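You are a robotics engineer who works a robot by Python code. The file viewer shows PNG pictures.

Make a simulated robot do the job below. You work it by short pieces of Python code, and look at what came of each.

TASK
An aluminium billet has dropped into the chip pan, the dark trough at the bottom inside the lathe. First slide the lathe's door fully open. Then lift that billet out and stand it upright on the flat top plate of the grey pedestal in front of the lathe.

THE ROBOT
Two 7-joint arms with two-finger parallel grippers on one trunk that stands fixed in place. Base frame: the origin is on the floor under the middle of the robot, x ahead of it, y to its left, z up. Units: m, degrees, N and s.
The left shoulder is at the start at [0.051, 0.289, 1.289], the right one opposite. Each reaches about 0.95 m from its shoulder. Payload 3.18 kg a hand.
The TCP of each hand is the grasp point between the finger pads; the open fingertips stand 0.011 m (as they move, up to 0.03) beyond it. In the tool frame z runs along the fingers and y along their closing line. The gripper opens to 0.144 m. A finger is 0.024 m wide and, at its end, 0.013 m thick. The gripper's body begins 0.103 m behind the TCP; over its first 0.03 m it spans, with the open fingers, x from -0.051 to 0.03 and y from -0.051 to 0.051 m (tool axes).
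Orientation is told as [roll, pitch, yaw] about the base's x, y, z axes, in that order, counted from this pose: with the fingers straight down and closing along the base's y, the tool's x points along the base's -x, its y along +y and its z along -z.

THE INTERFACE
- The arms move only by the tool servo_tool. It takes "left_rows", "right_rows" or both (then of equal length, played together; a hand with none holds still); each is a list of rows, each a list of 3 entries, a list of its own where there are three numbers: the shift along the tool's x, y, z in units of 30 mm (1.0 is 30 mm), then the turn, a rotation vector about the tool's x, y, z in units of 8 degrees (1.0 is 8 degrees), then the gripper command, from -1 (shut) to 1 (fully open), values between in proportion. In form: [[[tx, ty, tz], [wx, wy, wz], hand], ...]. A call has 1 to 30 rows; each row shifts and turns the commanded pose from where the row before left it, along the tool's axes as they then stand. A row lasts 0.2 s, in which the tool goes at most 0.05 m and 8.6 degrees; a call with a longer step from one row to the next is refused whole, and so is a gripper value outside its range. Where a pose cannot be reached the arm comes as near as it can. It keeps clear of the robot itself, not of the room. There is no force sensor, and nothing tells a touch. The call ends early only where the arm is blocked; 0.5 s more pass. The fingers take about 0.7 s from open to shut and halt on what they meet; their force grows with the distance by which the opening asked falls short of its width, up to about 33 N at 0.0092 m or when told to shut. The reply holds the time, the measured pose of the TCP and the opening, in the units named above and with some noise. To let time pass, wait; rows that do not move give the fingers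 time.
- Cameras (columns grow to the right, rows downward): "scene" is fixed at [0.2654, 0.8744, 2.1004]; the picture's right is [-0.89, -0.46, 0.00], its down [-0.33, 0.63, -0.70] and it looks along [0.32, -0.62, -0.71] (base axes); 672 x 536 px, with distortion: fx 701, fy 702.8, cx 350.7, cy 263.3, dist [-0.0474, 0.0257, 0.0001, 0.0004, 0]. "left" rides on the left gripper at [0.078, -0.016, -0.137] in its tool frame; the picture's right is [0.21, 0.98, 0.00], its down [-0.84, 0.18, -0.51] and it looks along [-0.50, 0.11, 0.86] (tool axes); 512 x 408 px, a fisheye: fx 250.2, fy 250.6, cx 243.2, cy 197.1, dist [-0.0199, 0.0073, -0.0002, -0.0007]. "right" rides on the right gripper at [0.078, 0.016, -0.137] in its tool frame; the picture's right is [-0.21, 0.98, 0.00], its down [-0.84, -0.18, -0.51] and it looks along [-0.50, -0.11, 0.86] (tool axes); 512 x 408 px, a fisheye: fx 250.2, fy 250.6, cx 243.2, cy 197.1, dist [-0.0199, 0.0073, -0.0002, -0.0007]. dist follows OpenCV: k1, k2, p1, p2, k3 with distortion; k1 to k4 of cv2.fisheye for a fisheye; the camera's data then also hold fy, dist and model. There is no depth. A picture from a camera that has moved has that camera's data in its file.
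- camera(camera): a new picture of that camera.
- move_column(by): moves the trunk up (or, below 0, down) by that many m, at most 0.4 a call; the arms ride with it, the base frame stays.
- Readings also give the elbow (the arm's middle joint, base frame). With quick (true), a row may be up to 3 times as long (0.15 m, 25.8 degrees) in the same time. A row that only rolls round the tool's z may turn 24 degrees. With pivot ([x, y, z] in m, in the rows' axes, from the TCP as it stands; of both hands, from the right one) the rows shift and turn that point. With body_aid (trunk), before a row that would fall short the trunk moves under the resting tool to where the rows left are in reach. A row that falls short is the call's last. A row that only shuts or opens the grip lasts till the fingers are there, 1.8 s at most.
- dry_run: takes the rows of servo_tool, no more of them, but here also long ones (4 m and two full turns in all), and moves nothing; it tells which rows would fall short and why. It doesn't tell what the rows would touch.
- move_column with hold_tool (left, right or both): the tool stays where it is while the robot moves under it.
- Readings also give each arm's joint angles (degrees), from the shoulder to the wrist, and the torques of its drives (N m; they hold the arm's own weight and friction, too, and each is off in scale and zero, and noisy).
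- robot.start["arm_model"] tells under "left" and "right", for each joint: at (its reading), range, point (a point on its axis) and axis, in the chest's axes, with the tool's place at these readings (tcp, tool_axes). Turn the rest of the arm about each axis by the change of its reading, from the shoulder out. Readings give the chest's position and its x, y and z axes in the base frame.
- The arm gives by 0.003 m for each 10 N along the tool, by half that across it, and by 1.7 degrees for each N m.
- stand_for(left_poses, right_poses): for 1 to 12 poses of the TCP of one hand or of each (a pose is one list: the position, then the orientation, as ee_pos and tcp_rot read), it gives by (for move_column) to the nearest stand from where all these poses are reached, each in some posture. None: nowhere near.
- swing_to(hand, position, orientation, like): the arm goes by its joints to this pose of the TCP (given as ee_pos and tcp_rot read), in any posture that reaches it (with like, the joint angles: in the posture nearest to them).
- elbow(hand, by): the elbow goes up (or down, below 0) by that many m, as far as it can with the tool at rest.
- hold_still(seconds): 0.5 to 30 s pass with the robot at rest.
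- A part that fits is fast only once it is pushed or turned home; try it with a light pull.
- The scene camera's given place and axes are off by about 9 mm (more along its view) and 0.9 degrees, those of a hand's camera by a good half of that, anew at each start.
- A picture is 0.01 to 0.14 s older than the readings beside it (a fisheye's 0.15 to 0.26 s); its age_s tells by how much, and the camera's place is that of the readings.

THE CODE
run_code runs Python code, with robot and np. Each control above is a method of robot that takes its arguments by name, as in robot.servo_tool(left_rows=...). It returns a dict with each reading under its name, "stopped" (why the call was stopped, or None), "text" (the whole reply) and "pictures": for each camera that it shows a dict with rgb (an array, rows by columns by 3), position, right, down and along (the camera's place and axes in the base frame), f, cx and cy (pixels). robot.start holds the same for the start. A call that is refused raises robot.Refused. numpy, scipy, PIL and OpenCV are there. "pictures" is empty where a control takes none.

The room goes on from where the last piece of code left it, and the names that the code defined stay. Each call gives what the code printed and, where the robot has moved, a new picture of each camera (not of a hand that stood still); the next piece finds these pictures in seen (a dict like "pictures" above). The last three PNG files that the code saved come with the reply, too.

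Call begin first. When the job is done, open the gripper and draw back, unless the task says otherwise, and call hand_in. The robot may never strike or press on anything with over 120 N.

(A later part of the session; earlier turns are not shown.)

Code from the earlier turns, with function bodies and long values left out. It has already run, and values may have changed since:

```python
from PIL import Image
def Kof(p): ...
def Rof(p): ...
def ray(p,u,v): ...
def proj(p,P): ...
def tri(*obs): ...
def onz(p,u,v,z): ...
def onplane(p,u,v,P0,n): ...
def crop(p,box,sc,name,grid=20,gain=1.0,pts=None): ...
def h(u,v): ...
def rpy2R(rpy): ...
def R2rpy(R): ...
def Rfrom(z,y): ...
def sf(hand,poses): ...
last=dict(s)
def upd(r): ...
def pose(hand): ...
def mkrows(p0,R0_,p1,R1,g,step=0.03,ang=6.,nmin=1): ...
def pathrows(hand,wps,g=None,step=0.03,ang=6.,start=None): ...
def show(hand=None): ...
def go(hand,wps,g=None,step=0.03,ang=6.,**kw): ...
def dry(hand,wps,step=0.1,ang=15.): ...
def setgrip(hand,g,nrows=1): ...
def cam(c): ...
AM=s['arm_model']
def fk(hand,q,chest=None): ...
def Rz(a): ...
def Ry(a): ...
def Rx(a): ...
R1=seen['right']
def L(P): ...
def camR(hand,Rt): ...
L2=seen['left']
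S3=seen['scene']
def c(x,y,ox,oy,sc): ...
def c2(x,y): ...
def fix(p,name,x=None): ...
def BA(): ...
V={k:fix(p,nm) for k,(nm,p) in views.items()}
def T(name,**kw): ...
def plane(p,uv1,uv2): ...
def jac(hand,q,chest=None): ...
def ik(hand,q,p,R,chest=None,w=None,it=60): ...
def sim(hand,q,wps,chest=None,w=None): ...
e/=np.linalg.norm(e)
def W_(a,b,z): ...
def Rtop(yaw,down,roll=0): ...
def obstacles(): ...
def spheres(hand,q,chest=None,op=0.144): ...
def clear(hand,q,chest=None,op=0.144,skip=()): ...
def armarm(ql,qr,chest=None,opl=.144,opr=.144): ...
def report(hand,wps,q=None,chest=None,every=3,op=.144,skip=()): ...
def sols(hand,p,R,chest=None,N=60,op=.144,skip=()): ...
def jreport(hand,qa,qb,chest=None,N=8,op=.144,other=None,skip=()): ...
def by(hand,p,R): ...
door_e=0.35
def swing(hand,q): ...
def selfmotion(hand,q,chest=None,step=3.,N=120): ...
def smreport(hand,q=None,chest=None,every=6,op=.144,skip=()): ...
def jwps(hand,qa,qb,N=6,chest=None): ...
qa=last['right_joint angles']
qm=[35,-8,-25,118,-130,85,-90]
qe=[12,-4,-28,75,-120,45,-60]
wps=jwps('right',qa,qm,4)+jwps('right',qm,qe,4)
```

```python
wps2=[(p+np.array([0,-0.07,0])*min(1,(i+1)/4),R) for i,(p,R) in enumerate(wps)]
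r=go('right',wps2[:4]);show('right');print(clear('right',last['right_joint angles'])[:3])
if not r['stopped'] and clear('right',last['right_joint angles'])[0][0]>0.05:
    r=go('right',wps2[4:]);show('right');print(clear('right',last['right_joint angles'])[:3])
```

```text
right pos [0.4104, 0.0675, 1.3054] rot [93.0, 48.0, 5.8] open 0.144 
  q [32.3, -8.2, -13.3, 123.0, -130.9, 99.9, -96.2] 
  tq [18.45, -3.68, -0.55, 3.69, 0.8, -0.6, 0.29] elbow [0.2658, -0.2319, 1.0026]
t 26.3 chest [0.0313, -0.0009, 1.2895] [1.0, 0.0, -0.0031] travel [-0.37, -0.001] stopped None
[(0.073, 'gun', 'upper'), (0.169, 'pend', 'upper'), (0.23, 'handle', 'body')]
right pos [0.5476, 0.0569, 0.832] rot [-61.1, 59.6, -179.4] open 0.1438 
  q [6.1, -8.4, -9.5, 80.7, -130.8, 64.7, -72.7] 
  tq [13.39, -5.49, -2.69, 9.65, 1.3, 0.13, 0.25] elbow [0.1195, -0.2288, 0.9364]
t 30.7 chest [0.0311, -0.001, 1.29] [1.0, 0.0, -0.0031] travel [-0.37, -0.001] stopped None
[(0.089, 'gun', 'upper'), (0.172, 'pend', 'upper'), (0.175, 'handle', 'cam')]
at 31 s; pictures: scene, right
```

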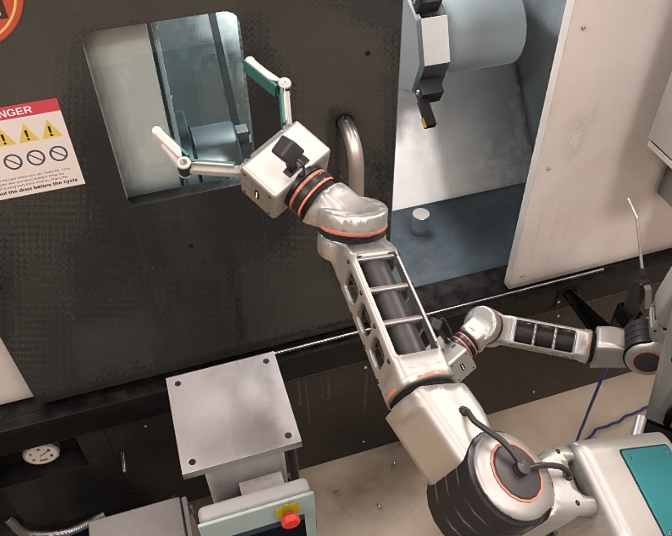

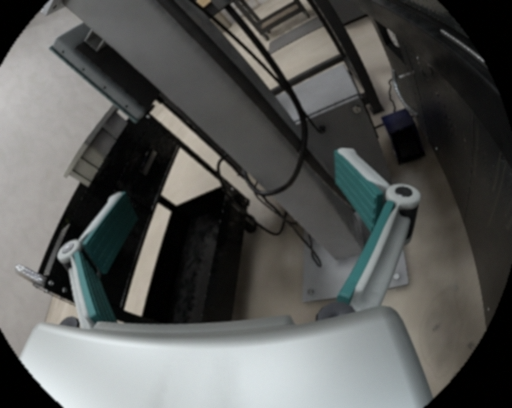

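```python
CH=[]
def col(by_,**kw):
    r=upd(robot.move_column(by=by_,**kw))
    cp=np.array(last['chest position']);cR=np.array(last['chest axes']).T
    pit=np.degrees(np.arctan2(-cR[2,0],cR[0,0]));CH.append((last['trunk travel left (down, up)'][1],cp,pit))
    print('col',last['trunk travel left (down, up)'],cp,'pitch %.1f'%pit,r['stopped'])
    for hd in ['left','right']: print('  ',hd,last[hd+'_ee_pos'],last[hd+'_elbow'],np.round(last[hd+'_joint angles']),clear(hd,last[hd+'_joint angles'])[:2])
    return r
col(-0.03,hold_tool='left');
if last['chest position'][0]<0.05: col(-0.07,hold_tool='left')
if last['chest position'][0]<0.05: col(-0.05,hold_tool='left')
```

```text
col [-0.34, 0.029] [0.0303 0.0003 1.2608] pitch -0.0 None
   left [0.7754, 0.2549, 1.6139] [0.2854, 0.5004, 1.4415] [ 130.   40. -108.   84.   19.  -35.  -60.] [(0.258, 'door', 'finger'), (0.302, 'ped', 'fore')]
   right [0.5491, 0.0589, 0.8027] [0.1679, -0.3424, 0.9165] [  15.   11.  -38.   80. -102.   37.  -57.] [(-0.02, 'gun', 'upper'), (0.137, 'pend', 'upper')]
col [-0.291, 0.079] [0.0321 0.0006 1.2112] pitch 1.1 the arm was blocked; the commanded pose is now the measured one
   left [0.7767, 0.2553, 1.6148] [0.2761, 0.4809, 1.4272] [ 137.   36. -111.   77.   27.  -30.  -65.] [(0.259, 'door', 'finger'), (0.298, 'ped', 'fore')]
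   right [0.5585, 0.0704, 0.7526] [0.1998, -0.3575, 0.8851] [ 22.  15. -48.  79. -94.  29. -53.] [(-0.029, 'gun', 'upper'), (0.139, 'pend', 'upper')]
col [-0.277, 0.093] [0.0387 0.0009 1.1977] pitch 1.9 the arm was blocked; the commanded pose is now the measured one
   left [0.7783, 0.2566, 1.6145] [0.2767, 0.4771, 1.4192] [ 139.   36. -112.   76.   30.  -29.  -67.] [(0.257, 'door', 'finger'), (0.294, 'ped', 'fore')]
   right [0.5591, 0.0715, 0.7353] [0.2074, -0.3662, 0.8742] [ 24.  16. -51.  79. -90.  26. -53.] [(-0.03, 'gun', 'upper'), (0.138, 'pend', 'upper')]
at 36 s; pictures: scene, right
```

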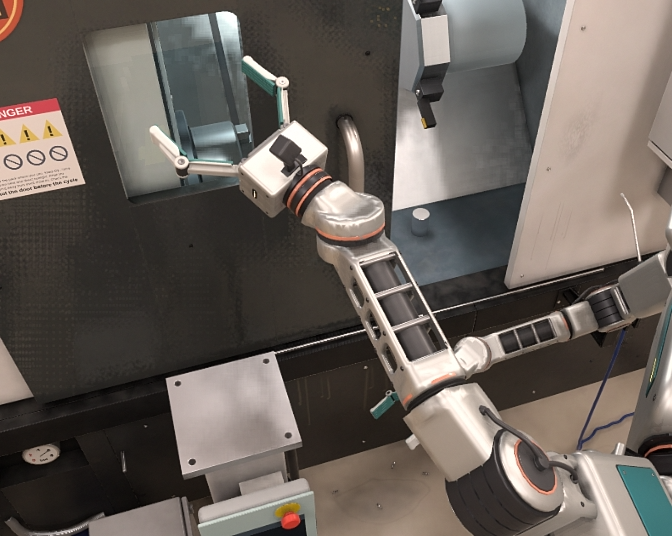

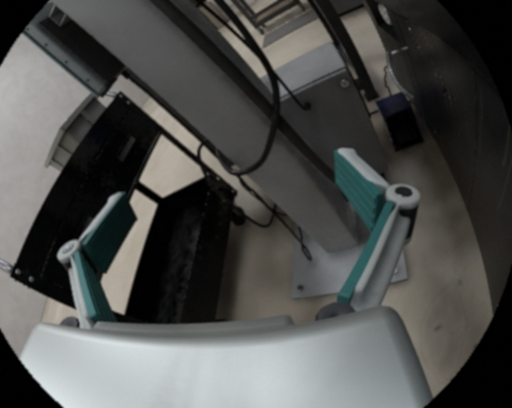

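```python
S4=seen['scene']
a=Image.fromarray(S3['rgb']).crop((540,170,672,400)).resize((528,920),Image.BICUBIC)
b=Image.fromarray(S4['rgb']).crop((540,170,672,400)).resize((528,920),Image.BICUBIC)
im=Image.new('RGB',(1056,920));im.paste(a,(0,0));im.paste(b,(528,0));im.save('a.png')
show();print(last['text'])
smreport('right',every=4)
```

```text
left pos [0.7783, 0.2566, 1.6145] rot [150.1, 67.2, -43.6] open 0.1438 
  q [139.2, 35.5, -112.4, 75.6, 30.3, -28.7, -67.3] 
  tq [22.41, -5.12, 10.23, -5.66, -0.66, -0.06, -0.02] elbow [0.2767, 0.4771, 1.4192]
right pos [0.5591, 0.0715, 0.7353] rot [-60.2, 59.0, -178.5] open 0.1433 
  q [23.5, 16.1, -50.7, 79.3, -90.2, 26.4, -53.1] 
  tq [17.04, -1.43, 4.73, 8.83, 0.89, -0.04, 0.13] elbow [0.2074, -0.3662, 0.8742]
t 35.8 chest [0.0387, 0.0009, 1.1977] [0.9995, 0.0, -0.0329] travel [-0.277, 0.093] stopped the arm was blocked; the commanded pose is now the measured one
time_s: 35.8
left_ee_pos: [0.7783, 0.2566, 1.6145]
left_tcp_rot: [150.1, 67.2, -43.6]
left_opening: 0.1438
left_joint angles: [139.2, 35.5, -112.4, 75.6, 30.3, -28.7, -67.3]
left_joint torques: [22.41, -5.12, 10.23, -5.66, -0.66, -0.06, -0.02]
left_elbow: [0.2767, 0.4771, 1.4192]
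right_ee_pos: [0.5591, 0.0715, 0.7353]
right_tcp_rot: [-60.2, 59.0, -178.5]
right_opening: 0.1433
right_joint angles: [23.5, 16.1, -50.7, 79.3, -90.2, 26.4, -53.1]
right_joint torques: [17.04, -1.43, 4.73, 8.83, 0.89, -0.04, 0.13]
right_elbow: [0.2074, -0.3662, 0.8742]
trunk travel left (down, up): [-0.277, 0.093]
chest position: [0.0387, 0.0009, 1.1977]
chest axes: [[0.9995, 0.0, -0.0329], [0.0, 1.0, -0.0008], [0.0329, 0.0008, 0.9995]]
stopped: the arm was blocked; the commanded pose is now the measured one
[  57   23 -106   79   70   20 -171] [ 0.34 -0.4   0.99] [(-0.016, 'gun', 'upper'), (0.086, 'panel', 'upper')]
[  54   24 -100   79   62   16 -166] [ 0.33 -0.41  0.98] [(-0.021, 'gun', 'upper'), (0.092, 'panel', 'upper')]
[  51   24  -96   79   54   14 -159] [ 0.32 -0.41  0.97] [(-0.024, 'gun', 'upper'), (0.097, 'panel', 'upper')]
[  49   24  -92   79   46   12 -152] [ 0.31 -0.41  0.96] [(-0.025, 'gun', 'upper'), (0.102, 'panel', 'upper')]
[  47   24  -90   79   37   10 -145] [ 0.3  -0.41  0.95] [(-0.026, 'gun', 'upper'), (0.106, 'panel', 'upper')]
[  46   24  -88   79   28    9 -137] [ 0.3  -0.41  0.95] [(-0.027, 'gun', 'upper'), (0.109, 'pend', 'upper')]
[  44   24  -86   79   20    9 -129] [ 0.29 -0.41  0.94] [(-0.027, 'gun', 'upper'), (0.109, 'pend', 'upper')]
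[  43   24  -84   79   11    8 -121] [ 0.29 -0.41  0.94] [(-0.027, 'gun', 'upper'), (0.11, 'pend', 'upper')]
[  42   24  -82   79    2    8 -113] [ 0.29 -0.41  0.94] [(-0.026, 'gun', 'upper'), (0.111, 'pend', 'upper')]
[  41   24  -81   79   -7    8 -106] [ 0.28 -0.41  0.93] [(-0.028, 'gun', 'upper'), (0.111, 'pend', 'upper')]
[ 40  24 -79  79 -16   8 -98] [ 0.28 -0.41  0.93] [(-0.029, 'gun', 'upper'), (0.112, 'pend', 'upper')]
[ 39  23 -78  79 -25   9 -90] [ 0.27 -0.4   0.93] [(-0.031, 'gun', 'upper'), (0.113, 'pend', 'upper')]
[ 38  23 -76  79 -34   9 -83] [ 0.27 -0.4   0.92] [(-0.032, 'gun', 'upper'), (0.115, 'pend', 'upper')]
[ 37  23 -74  79 -43  10 -75] [ 0.26 -0.4   0.92] [(-0.034, 'gun', 'upper'), (0.116, 'pend', 'upper')]
[ 35  22 -71  79 -52  12 -69] [ 0.26 -0.4   0.91] [(-0.035, 'gun', 'upper'), (0.118, 'pend', 'upper')]
[ 33  22 -68  79 -62  14 -62] [ 0.25 -0.39  0.91] [(-0.035, 'gun', 'upper'), (0.121, 'pend', 'upper')]
[ 31  21 -63  79 -71  17 -58] [ 0.24 -0.39  0.9 ] [(-0.034, 'gun', 'upper'), (0.126, 'pend', 'upper')]
[ 28  19 -58  79 -80  20 -54] [ 0.23 -0.38  0.89] [(-0.033, 'gun', 'upper'), (0.131, 'pend', 'upper')]
[ 24  17 -52  79 -88  25 -53] [ 0.21 -0.37  0.88] [(-0.032, 'gun', 'upper'), (0.136, 'pend', 'upper')]
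[ 21  14 -46  79 -96  30 -54] [ 0.2  -0.35  0.87] [(-0.026, 'gun', 'upper'), (0.143, 'pend', 'upper')]
[  18   11  -39   79 -103   36  -55] [ 0.18 -0.34  0.86] [(-0.014, 'gun', 'upper'), (0.15, 'pend', 'upper')]
[  15    7  -33   79 -109   42  -58] [ 0.17 -0.31  0.85] [(0.006, 'gun', 'upper'), (0.159, 'pend', 'upper')]
[  13    3  -27   79 -115   48  -61] [ 0.15 -0.29  0.84] [(0.03, 'gun', 'upper'), (0.165, 'pend', 'upper')]
[  11   -1  -21   79 -121   54  -64] [ 0.14 -0.27  0.84] [(0.056, 'gun', 'upper'), (0.169, 'pend', 'upper')]
[   9   -6  -15   79 -127   59  -68] [ 0.14 -0.24  0.84] [(0.077, 'gun', 'upper'), (0.171, 'pend', 'upper')]
[   8  -11   -9   79 -133   65  -73] [ 0.13 -0.22  0.85] [(0.086, 'gun', 'upper'), (0.171, 'pend', 'upper')]
[   8  -15   -3   79 -139   70  -77] [ 0.13 -0.19  0.85] [(0.093, 'gun', 'upper'), (0.171, 'pend', 'upper')]
[   8  -20    3   79 -145   76  -82] [ 0.13 -0.17  0.86] [(0.098, 'gun', 'upper'), (0.171, 'pend', 'upper')]
[   8  -22    6   79 -149   78  -85] [ 0.13 -0.15  0.86] [(0.1, 'gun', 'upper'), (0.171, 'pend', 'upper')]
at 36 s; pictures: a.png
```

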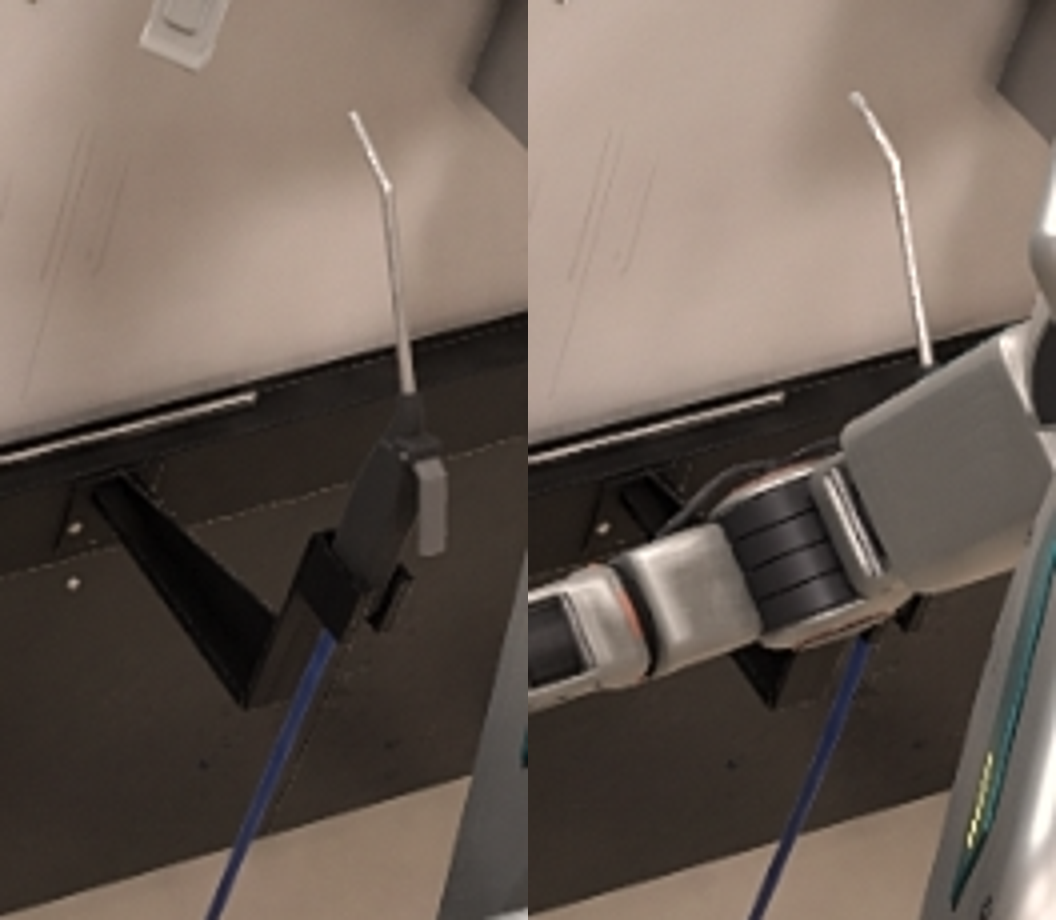

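```python
upd(robot.elbow(hand='right',by=-0.04));show('right');print(clear('right',last['right_joint angles'])[:2])
```

```text
right pos [0.5575, 0.071, 0.7392] rot [-60.4, 59.2, -178.5] open 0.1439 
  q [16.5, 8.8, -36.1, 79.5, -106.1, 39.3, -56.3] 
  tq [15.97, -0.67, 2.03, 9.4, 1.05, -0.06, 0.26] elbow [0.1706, -0.3253, 0.8505]
t 37.1 chest [0.0361, 0.001, 1.1965] [0.9995, 0.0, -0.0313] travel [-0.277, 0.093] stopped stopped (right hand): the arm was blocked; the commanded pose is now the measured one
[(-0.004, 'gun', 'upper'), (0.156, 'pend', 'upper')]
at 37 s; pictures: scene, right
```

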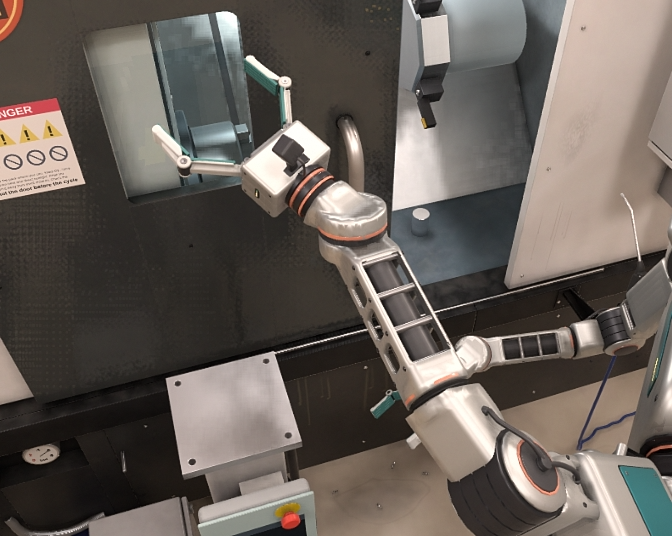

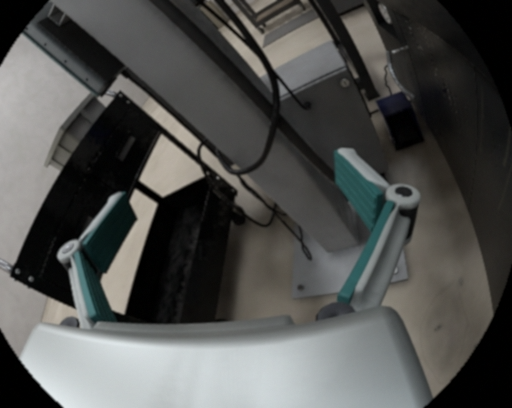

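```python
S5=seen['scene']
a=Image.fromarray(S3['rgb']).crop((572,240,672,400)).resize((600,960),Image.BICUBIC)
b=Image.fromarray(S5['rgb']).crop((572,240,672,400)).resize((600,960),Image.BICUBIC)
im=Image.new('RGB',(1200,960));im.paste(a,(0,0));im.paste(b,(600,0));im=im.point(lambda v:int(255*(v/255)**0.6));im.save('a.png')
crop(L2,(430,150,512,240),10,'b.png',gain=1.6,grid=10)
crop(R1,(90,40,190,130),10,'c.png',gain=1.6,grid=10)
P,R,J,A=jac('right',last['right_joint angles']);print(P,A[3]);print(proj(V['S'],P))
```

```text
[[ 0.0561 -0.2146  1.1959]
 [ 0.0561 -0.2876  1.196 ]
 [ 0.0835 -0.3043  1.0916]
 [ 0.1726 -0.3252  0.8517]
 [ 0.2657 -0.2746  0.8154]
 [ 0.4568 -0.1502  0.802 ]
 [ 0.4789 -0.1017  0.7881]
 [ 0.5577  0.0707  0.7384]] [ 0.5385 -0.7984  0.2693]
[[720.9475 274.3513]
 [725.5439 249.3735]
 [692.8678 277.0193]
 [618.7857 329.9956]
 [570.2494 340.8781]
 [474.4964 352.8511]
 [457.5106 368.0574]
 [394.5129 424.1551]]
at 37 s; pictures: a.png, b.png, c.png
```

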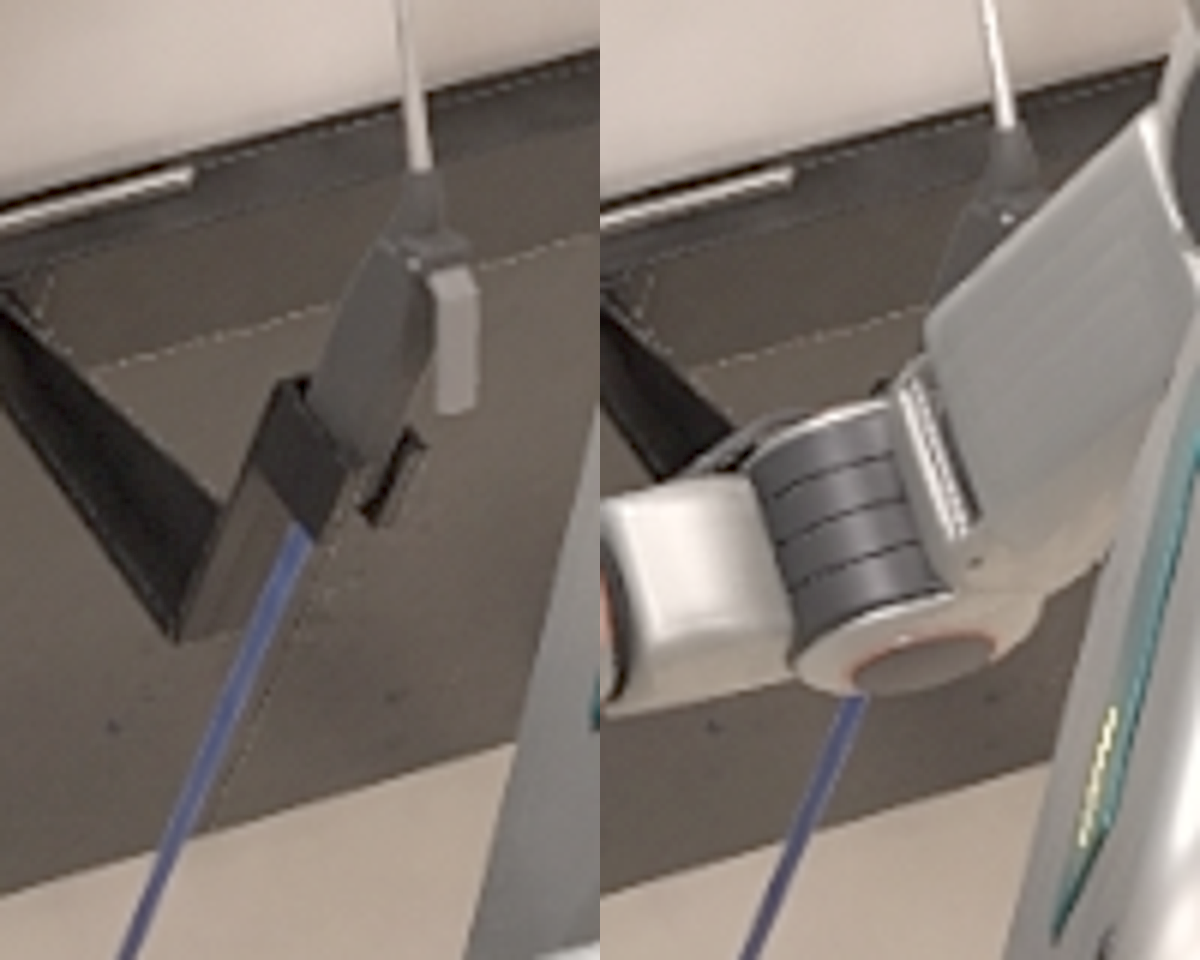

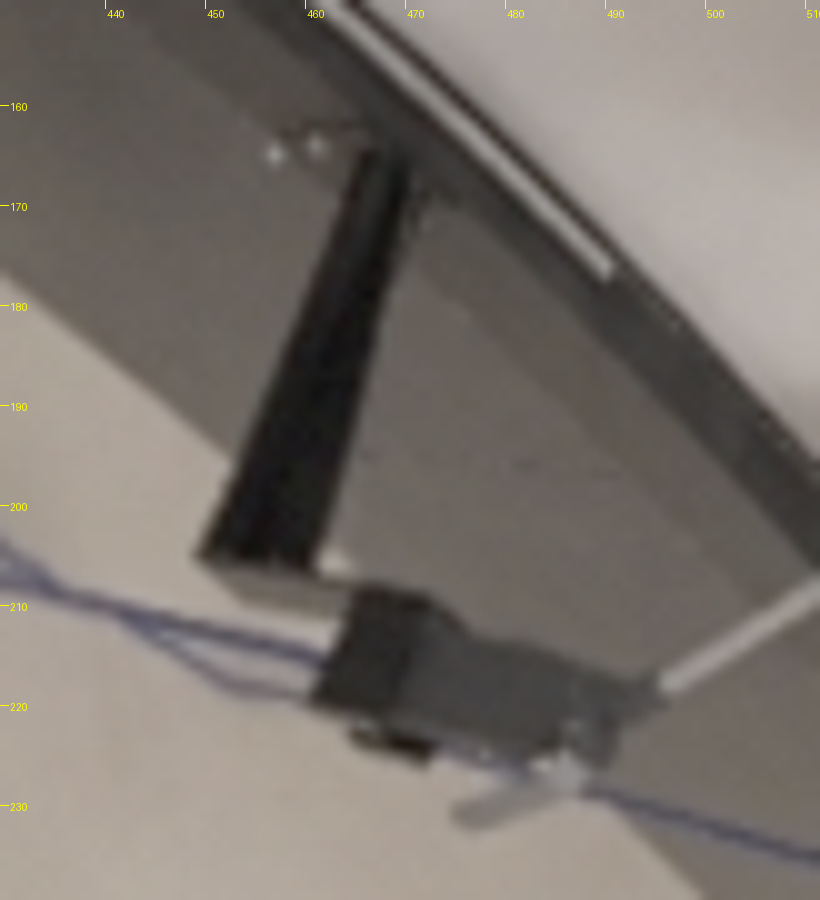

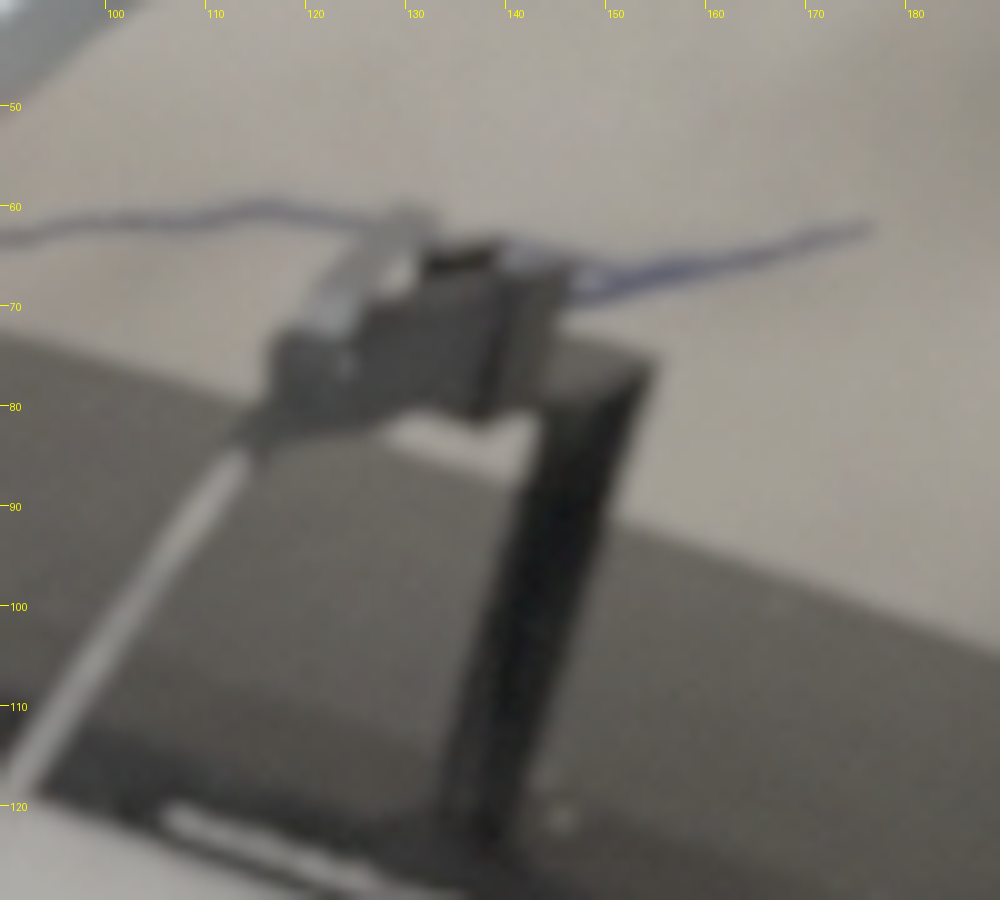

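```python
T('holder front low',S=c(315,540,572,240,6),L2=c(310,700,430,150,10),R1=c(570,265,90,40,10))
T('holder back top',S=c(280,385,572,240,6),L2=c(425,595,430,150,10),R1=c(480,420,90,40,10))
T('hook top',S=c(420,440,572,240,6),L2=c(430,760,430,150,10),R1=c(425,265,90,40,10))
T('lever end',S=c(457,410,572,240,6),L2=c(460,820,430,150,10),R1=c(410,212,90,40,10))
T('lever top',S=c(455,280,572,240,6),L2=c(565,770,430,150,10),R1=c(330,320,90,40,10))
T('gunbase',S=c(420,170,572,240,6),L2=c(665,685,430,150,10),R1=c(240,455,90,40,10))
print('elbow',L(P[3]),'axis',L(A[3]))
for dv in [0.05*e,np.array([0,0.05,0]),np.array([0.05,0,0]),0.05*e+[0,0,0.02]]:
    o=sim('right',last['right_joint angles'],[(P[7]+dv,R)]);print(dv,L(jac('right',o[-1][0])[0][3]),np.round(o[-1][0]))
```

```text
holder front low [ 0.157  -0.4062  0.7758] [-0.1717  0.4002  0.7758] [0.0015, 0.0053, 0.0039]
holder back top [ 0.1915 -0.4374  0.8215] [-0.1689  0.4467  0.8215] [0.0017, 0.0063, 0.0049]
hook top [ 0.1362 -0.4284  0.827 ] [-0.2021  0.4015  0.827 ] [0.0034, 0.0046, 0.0031]
lever end [ 0.1284 -0.406   0.8721] [-0.1919  0.3801  0.8721] [0.0018, 0.005, 0.0033]
lever top [ 0.1497 -0.4183  0.9237] [-0.1854  0.4038  0.9237] [0.0038, 0.0052, 0.0035]
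gunbase [ 0.1733 -0.4463  0.9494] [-0.1881  0.4403  0.9494] [0.0024, 0.0064, 0.0042]
elbow [-0.1039  0.3532  0.8517] axis [-0.1731  0.9474  0.2693]
[0.0358 0.035  0.    ] [-0.0513  0.3509  0.864 ] [  23.    3.  -36.   69. -104.   39.  -60.]
[0.   0.05 0.  ] [-0.0721  0.3344  0.8531] [  18.    3.  -38.   75. -110.   36.  -54.]
[0.05 0.   0.  ] [-0.0603  0.3683  0.8672] [  23.    6.  -35.   68. -101.   42.  -64.]
[0.0358 0.035  0.02  ] [-0.0558  0.357   0.8645] [  23.    4.  -37.   73. -108.   39.  -54.]
at 37 s; pictures: none, as the robot has not moved
```

```python
p,R=pose('right')
r=go('right',[(p+0.06*e,R)],step=0.012);show('right');print(clear('right',last['right_joint angles'])[:2],L(last['right_elbow']))
S6=cam('scene')
a=Image.fromarray(S3['rgb']).crop((572,180,672,360)).resize((500,900),Image.BICUBIC)
b=Image.fromarray(S6['rgb']).crop((572,180,672,360)).resize((500,900),Image.BICUBIC)
im=Image.new('RGB',(1000,900));im.paste(a,(0,0));im.paste(b,(500,0));im=im.point(lambda v:int(255*(v/255)**0.6));im.save('a.png')
```

```text
right pos [0.5999, 0.1119, 0.7388] rot [-60.5, 59.0, -178.5] open 0.1435 
  q [23.9, 1.7, -36.6, 66.6, -103.2, 38.9, -61.2] 
  tq [18.49, -4.96, 1.49, 9.58, 0.88, -0.06, 0.26] elbow [0.2175, -0.2809, 0.8696]
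t 38.8 chest [0.036, 0.0005, 1.1966] [0.9995, 0.0, -0.0312] travel [-0.277, 0.093] stopped None
[(0.038, 'gun', 'upper'), (0.164, 'pend', 'upper')] [-0.0408  0.3529  0.8696]
at 39 s; pictures: scene, right, a.png
```

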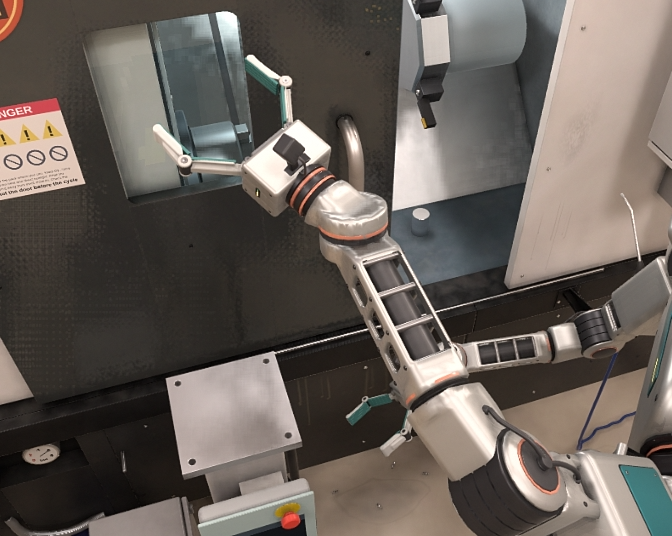

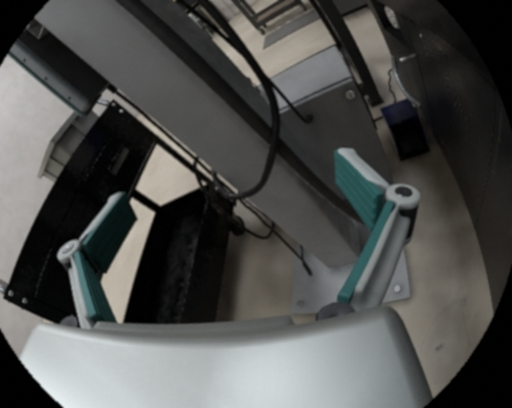

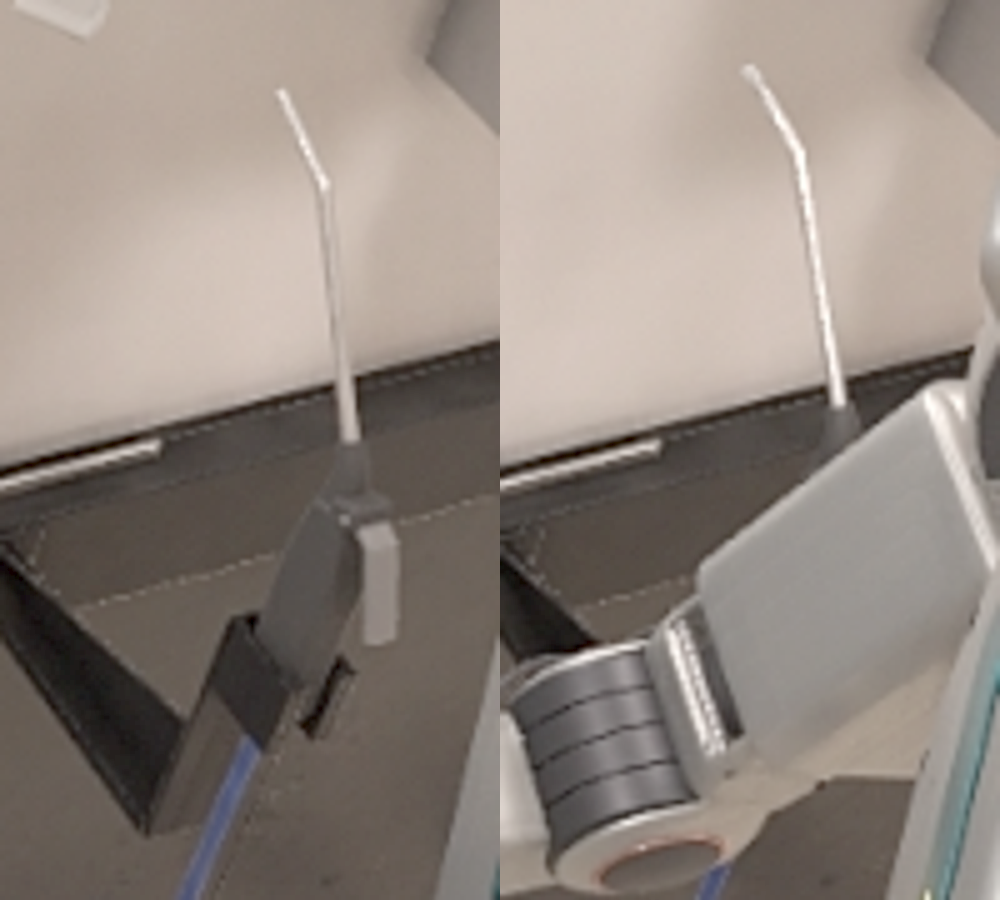

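```python
def obstacles():
    return {'panel':([-1.5,.68,.68],[-0.005,.71,2.0]),'base':([-1.5,.63,0],[1.6,.77,.685]),'pan':([-1.5,.7,0],[1.6,1.5,.65]),
    'door':([door_e,.672,.68],[door_e+.89,.705,2.0]),'handle':([door_e+.093,.58,.985],[door_e+.127,.68,1.35]),'pend':([-.7,.47,1.14],[-.25,.68,1.9]),
    'gun':([-.215,.375,.6],[-.16,.47,.96]),'nozzle':([-.20,.43,.95],[-.155,.56,1.10]),
    'ped':([.70,.11,1.14],[.885,.295,1.161]),'pedcol':([.72,.11,0],[.87,.37,1.11]),'screen':([.69,-.01,.7],[.89,.11,1.11]),'turret':([-.3,.95,1.04],[.2,1.4,1.55]),'rwall':([-.4,.7,.6],[-.29,1.5,2]),'lpanel':([.77,.70,.68],[1.6,.73,2.0]),
    'cart':([.35,-.7,0],[1.1,-.23,.84]),'bin':([.78,-.45,0],[1.0,-.28,.97])}
p,R=pose('right');print(L(p))
Rp=Rtop(45,40)
for tgt in [W_(0.47,0.33,0.60),W_(0.45,0.33,0.56)]:
    q=report('right',[(tgt,Rp)],every=5); smreport('right',q,every=12)
ql=report('left',[(np.array([0.66,0.02,1.33]),Rtop(-30,5))],every=5)
```

```text
[0.5072 0.3394 0.7388]
[  24    3  -39   68 -109   36  -55] err0.000 elb [-0.05  0.35  0.87] [(0.026, 'gun', 'upper'), (0.063, 'nozzle', 'upper')] (0.437, 'upper', 'upper')
[  19    0  -42   68 -154   33  -28] err0.000 elb [-0.05  0.32  0.86] [(0.037, 'gun', 'upper'), (0.08, 'nozzle', 'upper')] (0.437, 'upper', 'upper')
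[  16   -4  -36   61 -164   33  -32] err0.037 elb [-0.05  0.29  0.85] [(0.054, 'gun', 'upper'), (0.099, 'nozzle', 'upper')] (0.433, 'upper', 'upper')
[  18   -2  -41   61 -164   31  -25] [ 0.18 -0.25  0.85] [(0.045, 'gun', 'upper'), (0.089, 'nozzle', 'upper')]
[  16   -4  -36   61 -164   33  -32] [ 0.17 -0.24  0.85] [(0.054, 'gun', 'upper'), (0.099, 'nozzle', 'upper')]
[  23    2  -38   67 -108   36  -57] err0.000 elb [-0.05  0.35  0.87] [(0.027, 'gun', 'upper'), (0.064, 'nozzle', 'upper')] (0.437, 'upper', 'upper')
[  19    1  -42   65 -142   29  -36] err0.000 elb [-0.06  0.33  0.85] [(0.032, 'gun', 'upper'), (0.076, 'nozzle', 'upper')] (0.437, 'upper', 'upper')
[  12  -11  -25   59 -164   31  -46] err0.002 elb [-0.04  0.25  0.85] [(0.08, 'gun', 'upper'), (0.117, 'nozzle', 'upper')] (0.423, 'upper', 'upper')
[  12  -10  -26   59 -164   31  -44] [ 0.15 -0.21  0.85] [(0.076, 'gun', 'upper'), (0.115, 'nozzle', 'upper')]
[  11  -12  -23   59 -164   32  -48] [ 0.14 -0.2   0.85] [(0.083, 'gun', 'upper'), (0.118, 'nozzle', 'upper')]
[ 139   36 -113   79   31  -30  -67] err0.000 elb [ 0.53 -0.15  1.42] [(0.254, 'door', 'finger'), (0.294, 'ped', 'fore')] (0.437, 'upper', 'upper')
[ 140   38 -114   93   33  -36  -66] err0.000 elb [ 0.54 -0.16  1.41] [(0.235, 'door', 'finger'), (0.251, 'handle', 'finger')] (0.437, 'upper', 'upper')
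[ 139   37 -115  103   35  -40  -65] err0.000 elb [ 0.54 -0.15  1.41] [(0.164, 'handle', 'finger'), (0.216, 'door', 'finger')] (0.437, 'upper', 'upper')
[ 137   33 -116  110   37  -44  -63] err0.000 elb [ 0.53 -0.13  1.42] [(0.109, 'handle', 'finger'), (0.198, 'door', 'finger')] (0.437, 'upper', 'upper')
[ 136   30 -117  112   38  -46  -62] err0.000 elb [ 0.53 -0.11  1.42] [(0.1, 'handle', 'finger'), (0.188, 'door', 'finger')] (0.423, 'body', 'cam')
at 39 s; pictures: none, as the robot has not moved
```

```python
for qe in [[34,-10,-20,42,-100,38,-62],[38,-12,-20,38,-100,45,-62]]:
    wps=jwps('right',last['right_joint angles'],qe,3);print(L(wps[-1][0]))
    q=report('right',wps,every=5); smreport('right',q,every=15)
```

```text
[0.5754 0.4211 0.7362]
[  26    0  -35   63 -102   38  -61] err0.000 elb [-0.03  0.35  0.87] [(0.038, 'gun', 'upper'), (0.07, 'nozzle', 'upper')] (0.437, 'upper', 'upper')
[ 35  -8 -25  42 -94  36 -61] err0.000 elb [0.04 0.35 0.91] [(0.083, 'gun', 'upper'), (0.091, 'nozzle', 'upper')] (0.428, 'upper', 'upper')
[  71   -6 -147   42   91   44 -136] [ 0.38 -0.24  1.04] [(0.084, 'nozzle', 'upper'), (0.116, 'base', 'finger')]
[  63    2 -117   42   64   30 -131] [ 0.37 -0.27  1.01] [(0.068, 'nozzle', 'upper'), (0.115, 'gun', 'upper')]
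[  55    4  -94   42   31   22 -115] [ 0.35 -0.28  0.98] [(0.061, 'nozzle', 'upper'), (0.096, 'gun', 'upper')]
[ 49   3 -77  42  -4  19 -94] [ 0.33 -0.28  0.95] [(0.062, 'nozzle', 'upper'), (0.082, 'gun', 'upper')]
[ 43   1 -60  42 -40  22 -74] [ 0.31 -0.27  0.93] [(0.068, 'nozzle', 'upper'), (0.074, 'gun', 'upper')]
[ 37  -4 -39  42 -76  29 -62] [ 0.29 -0.24  0.92] [(0.075, 'gun', 'upper'), (0.081, 'nozzle', 'upper')]
[  33  -13  -12   42 -109   42  -63] [ 0.27 -0.2   0.91] [(0.094, 'gun', 'upper'), (0.099, 'nozzle', 'upper')]
[  33  -23   15   42 -135   54  -72] [ 0.26 -0.16  0.92] [(0.114, 'nozzle', 'upper'), (0.116, 'base', 'finger')]
[0.5941 0.3914 0.765 ]
[  26    0  -35   62 -102   39  -61] err0.000 elb [-0.02  0.35  0.88] [(0.04, 'gun', 'upper'), (0.071, 'nozzle', 'upper')] (0.437, 'upper', 'upper')
[ 39 -10 -27  38 -92  42 -62] err0.000 elb [0.06 0.36 0.93] [(0.093, 'nozzle', 'upper'), (0.098, 'gun', 'upper')] (0.424, 'upper', 'upper')
[  72   -8 -147   38   80   46 -121] [ 0.38 -0.22  1.05] [(0.09, 'nozzle', 'upper'), (0.115, 'pedcol', 'finger')]
[  65   -2 -118   38   50   35 -114] [ 0.37 -0.25  1.02] [(0.078, 'nozzle', 'upper'), (0.115, 'pedcol', 'finger')]
[ 58   1 -95  38  16  28 -98] [ 0.36 -0.26  0.99] [(0.072, 'nozzle', 'upper'), (0.109, 'gun', 'upper')]
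[ 51   0 -75  38 -19  28 -81] [ 0.34 -0.26  0.96] [(0.073, 'nozzle', 'upper'), (0.098, 'gun', 'upper')]
[ 45  -3 -53  38 -56  32 -67] [ 0.32 -0.24  0.94] [(0.08, 'nozzle', 'upper'), (0.091, 'gun', 'upper')]
[ 39  -9 -28  38 -90  41 -62] [ 0.29 -0.21  0.93] [(0.092, 'nozzle', 'upper'), (0.097, 'gun', 'upper')]
[  37  -19    0   38 -121   53  -66] [ 0.28 -0.17  0.93] [(0.107, 'nozzle', 'upper'), (0.113, 'gun', 'upper')]
[  37  -23   14   38 -135   59  -70] [ 0.28 -0.15  0.94] [(0.113, 'nozzle', 'upper'), (0.115, 'pedcol', 'finger')]
at 39 s; pictures: none, as the robot has not moved
```

```python
wps=jwps('right',last['right_joint angles'],[31,-11,-20,40,-100,38,-62],3);print(L(wps[-1][0]))
r=go('right',wps,step=0.02);show('right');print(clear('right',last['right_joint angles'])[:3])
if not r['stopped']:
    r=go('left',[(np.array([0.66,0.02,1.33]),Rtop(-30,5))]);show('left');print(clear('left',last['left_joint angles'])[:3])
```

```text
[0.5576 0.3898 0.691 ]
right pos [0.6736, 0.1107, 0.6928] rot [-68.6, 40.5, 161.3] open 0.1435 
  q [37.2, -2.9, -48.7, 39.0, -60.2, 26.5, -67.4] 
  tq [22.42, -5.8, 2.37, 7.49, 0.82, 0.57, 0.15] elbow [0.2832, -0.2464, 0.9144]
t 41.7 chest [0.0371, 0.0011, 1.1983] [0.9995, 0.0, -0.0306] travel [-0.277, 0.093] stopped None
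[(0.073, 'gun', 'upper'), (0.081, 'nozzle', 'upper'), (0.136, 'base', 'wrist')]
left pos [0.6598, 0.0223, 1.3305] rot [0.0, 85.4, 149.9] open 0.1438 
  q [135.4, 30.2, -116.0, 112.9, 37.4, -46.6, -62.2] 
  tq [19.46, -1.23, 9.18, -6.76, -0.84, -0.41, -0.08] elbow [0.3012, 0.4485, 1.4127]
t 44.9 chest [0.0371, 0.0013, 1.1981] [0.9995, 0.0, -0.0308] travel [-0.277, 0.093] stopped None
[(0.102, 'handle', 'finger'), (0.19, 'door', 'finger'), (0.219, 'ped', 'finger')]
at 45 s; pictures: scene, right, left
```

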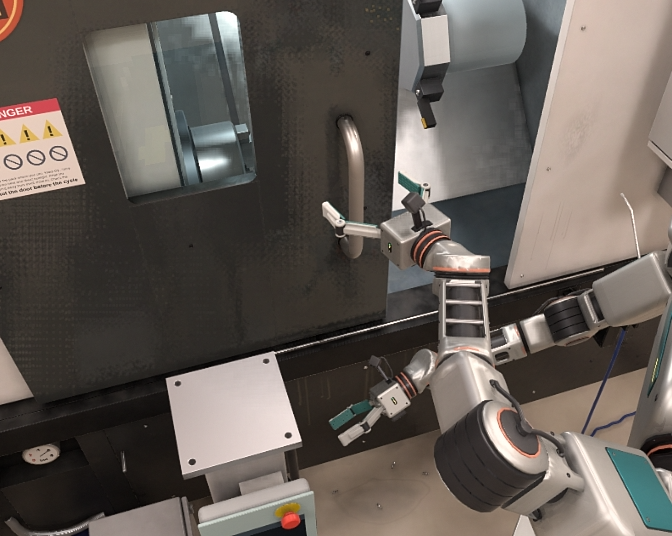

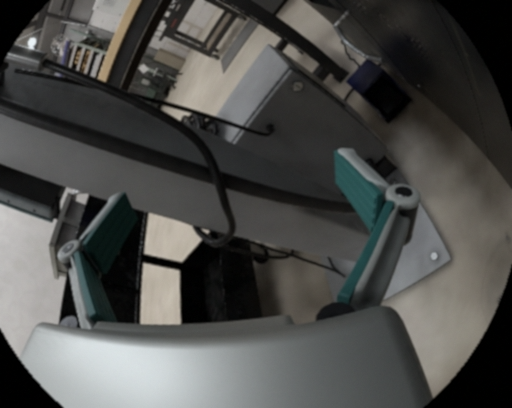

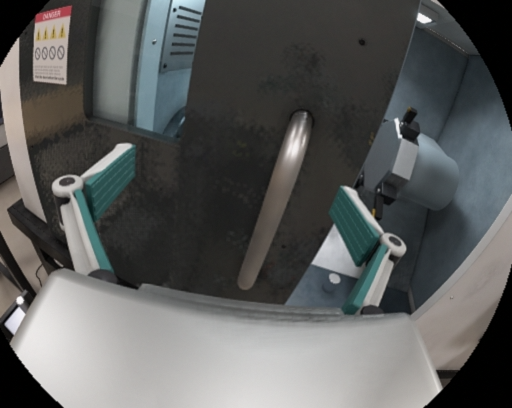

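```python
L4=seen['left']
def okstate(m=0.045,skip=()):
    return (not last['stopped']) and min(clear('left',last['left_joint angles'],skip=skip)[0][0],clear('right',last['right_joint angles'],skip=skip)[0][0])>m
for i in range(3):
    col(-0.03,hold_tool='left')
    if not okstate(): break
```

```text
col [-0.247, 0.123] [ 0.0455 -0.      1.1654] pitch 4.1 None
   left [0.6593, 0.0212, 1.3311] [0.2935, 0.4451, 1.4036] [ 143.   30. -117.  112.   43.  -44.  -65.] [(0.101, 'handle', 'finger'), (0.189, 'door', 'finger')]
   right [0.6725, 0.1112, 0.6615] [0.2865, -0.2591, 0.8745] [ 38.  -1. -52.  44. -59.  23. -64.] [(0.055, 'gun', 'upper'), (0.072, 'nozzle', 'upper')]
col [-0.217, 0.153] [ 0.0576 -0.0002  1.1386] pitch 7.2 None
   left [0.6594, 0.0211, 1.3308] [0.2886, 0.442, 1.3913] [ 150.   30. -117.  111.   48.  -42.  -68.] [(0.1, 'handle', 'finger'), (0.188, 'door', 'finger')]
   right [0.6734, 0.1123, 0.6319] [0.2909, -0.2679, 0.8387] [ 40.   1. -54.  48. -60.  20. -61.] [(0.041, 'gun', 'upper'), (0.067, 'nozzle', 'upper')]
at 48 s; pictures: scene, right
```

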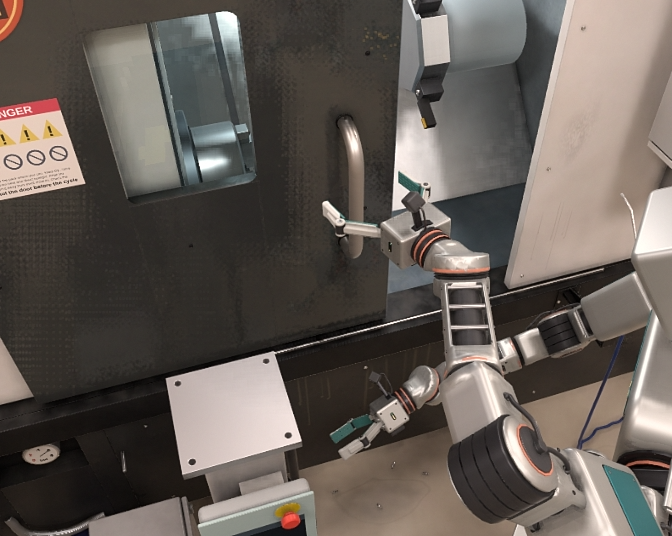

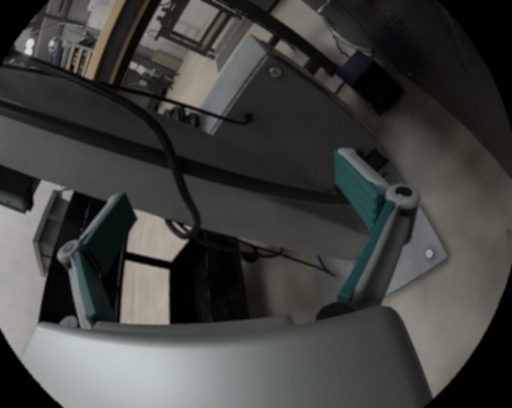

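```python
def chest_at(d):
    pit=np.interp(d,[0,.05,.093,.123,.153,.25,.37],[0,0,1.8,4.1,7.2,20,38])
    return np.array([0.03+0.22*np.sin(np.radians(pit)),0,1.29-d]),Ry(pit)
for eh in [0.84,0.89]:
  door_e=eh-0.11
  for d in [0.22,0.27,0.32]:
    ch=chest_at(d)
    for z in [1.12,1.2,1.26]:
        row=[]
        for yaw,dn in [(-10,0),(0,-10),(10,-10)]:
            q,er=ik('left',[140,10,-110,40,30,-30,-60],W_(eh,0.597,z),Rtop(yaw,dn),ch,it=100)
            if er>1e-3: row.append(None);continue
            sm=selfmotion('left',q,ch,step=8,N=25)
            cs=[clear('left',x,ch,.035,('handle','door'))[0][0] for x in sm];i=int(np.argmax(cs))
            row.append((round(q[3]),cs[i],min(cs),np.round(sm[i][:3]).astype(int).tolist()))
        print(eh,d,z,row)
door_e=0.35
```

```text
0.84 0.22 1.12 [(46, -0.029, -0.029, [129, 6, -144]), (44, 0.014, 0.013, [125, 0, -147]), (35, 0.056, 0.047, [91, -9, -19])]
0.84 0.22 1.2 [(40, 0.013, -0.01, [133, 4, -145]), (40, 0.026, 0.017, [129, 1, -143]), (30, 0.065, 0.056, [99, -18, 12])]
0.84 0.22 1.26 [(28, 0.046, 0.022, [133, 1, -142]), (32, 0.056, 0.029, [105, -18, 26]), (12, 0.068, 0.068, [124, -11, -144])]
0.84 0.27 1.12 [(55, -0.029, -0.029, [144, 8, -144]), (54, 0.014, 0.008, [140, 4, -145]), (48, 0.056, 0.04, [95, -13, -8])]
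0.84 0.27 1.2 [(46, 0.01, -0.02, [148, 5, -146]), (48, 0.026, 0.008, [145, 1, -147]), (41, 0.065, 0.047, [106, -21, 17])]
0.84 0.27 1.26 [(34, 0.041, 0.009, [147, 2, -144]), (39, 0.054, 0.018, [113, -18, 20]), (29, 0.068, 0.061, [142, -7, -145])]
0.84 0.32 1.12 [(60, -0.029, -0.029, [158, 10, -143]), (61, 0.014, -0.003, [154, 6, -143]), (55, 0.056, 0.022, [104, -13, -8])]
0.84 0.32 1.2 [(49, 0.012, -0.025, [118, -11, 7]), (53, 0.026, 0.003, [113, -15, 6]), (46, 0.064, 0.038, [116, -23, 17])]
0.84 0.32 1.26 [(35, 0.033, 0.002, [160, 3, -143]), (42, 0.054, 0.012, [124, -19, 21]), (33, 0.068, 0.051, [156, -5, -142])]
0.89 0.22 1.12 [(20, -0.045, -0.049, [118, 1, -144]), (12, -0.017, -0.018, [101, -7, -4]), None]
0.89 0.22 1.2 [None, None, None]
0.89 0.22 1.26 [None, None, None]
0.89 0.27 1.12 [(38, -0.045, -0.059, [137, 6, -145]), (38, -0.015, -0.031, [100, -13, 14]), (30, 0.023, 0.007, [106, -19, 30])]
0.89 0.27 1.2 [(21, -0.028, -0.037, [137, 2, -141]), (29, -0.003, -0.015, [136, 0, -144]), None]
0.89 0.27 1.26 [None, None, None]
0.89 0.32 1.12 [(46, -0.047, -0.06, [153, 8, -146]), (48, -0.017, -0.037, [108, -13, 10]), (42, 0.026, 0.001, [113, -23, 30])]
0.89 0.32 1.2 [(30, -0.033, -0.048, [153, 4, -145]), (37, -0.007, -0.023, [152, 3, -143]), (28, 0.025, 0.014, [126, -19, 32])]
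0.89 0.32 1.26 [None, (12, 0.011, 0.008, [137, -11, 32]), None]
at 48 s; pictures: none, as the robot has not moved
```

```python
V['L4']=fix(L4,'left')
a=onz(V['S'],*c2(1207,539),0.683);b=onz(V['S'],*c2(552,707),0.683);d=b-a;print(np.degrees(np.arctan2(d[1],d[0])))
a=onz(V['S'],*c2(760,640),0.685);b=onz(V['S'],*c2(90,806),0.685);d=b-a;print(np.degrees(np.arctan2(d[1],d[0])))
a=onz(V['L2'],*c(610,272,430,150,10),0.683);b=onz(V['L2'],*c(790,162,80,0,4),0.683);d=b-a;print(np.degrees(np.arctan2(d[1],d[0])),L(a),L(b))
a=onz(V['R0'],*c(234,91,40,90,4),0.683);b=onz(V['R0'],*c(1116,588,40,90,4),0.683);d=b-a;print(np.degrees(np.arctan2(d[1],d[0])),L(a),L(b))
crop(L4,(200,80,360,310),4,'a.png',gain=1.3,pts=np.array([[0.7464,-0.1054,z] for z in np.arange(1.05,1.3,0.05)]))
```

```text
45.06277799570388
44.80746702454776
45.68207175140519 [-0.3058  0.6811  0.683 ] [0.7903 0.6556 0.683 ]
45.07876870109618 [-0.3063  0.6711  0.683 ] [0.786  0.6572 0.683 ]
at 48 s; pictures: a.png
```

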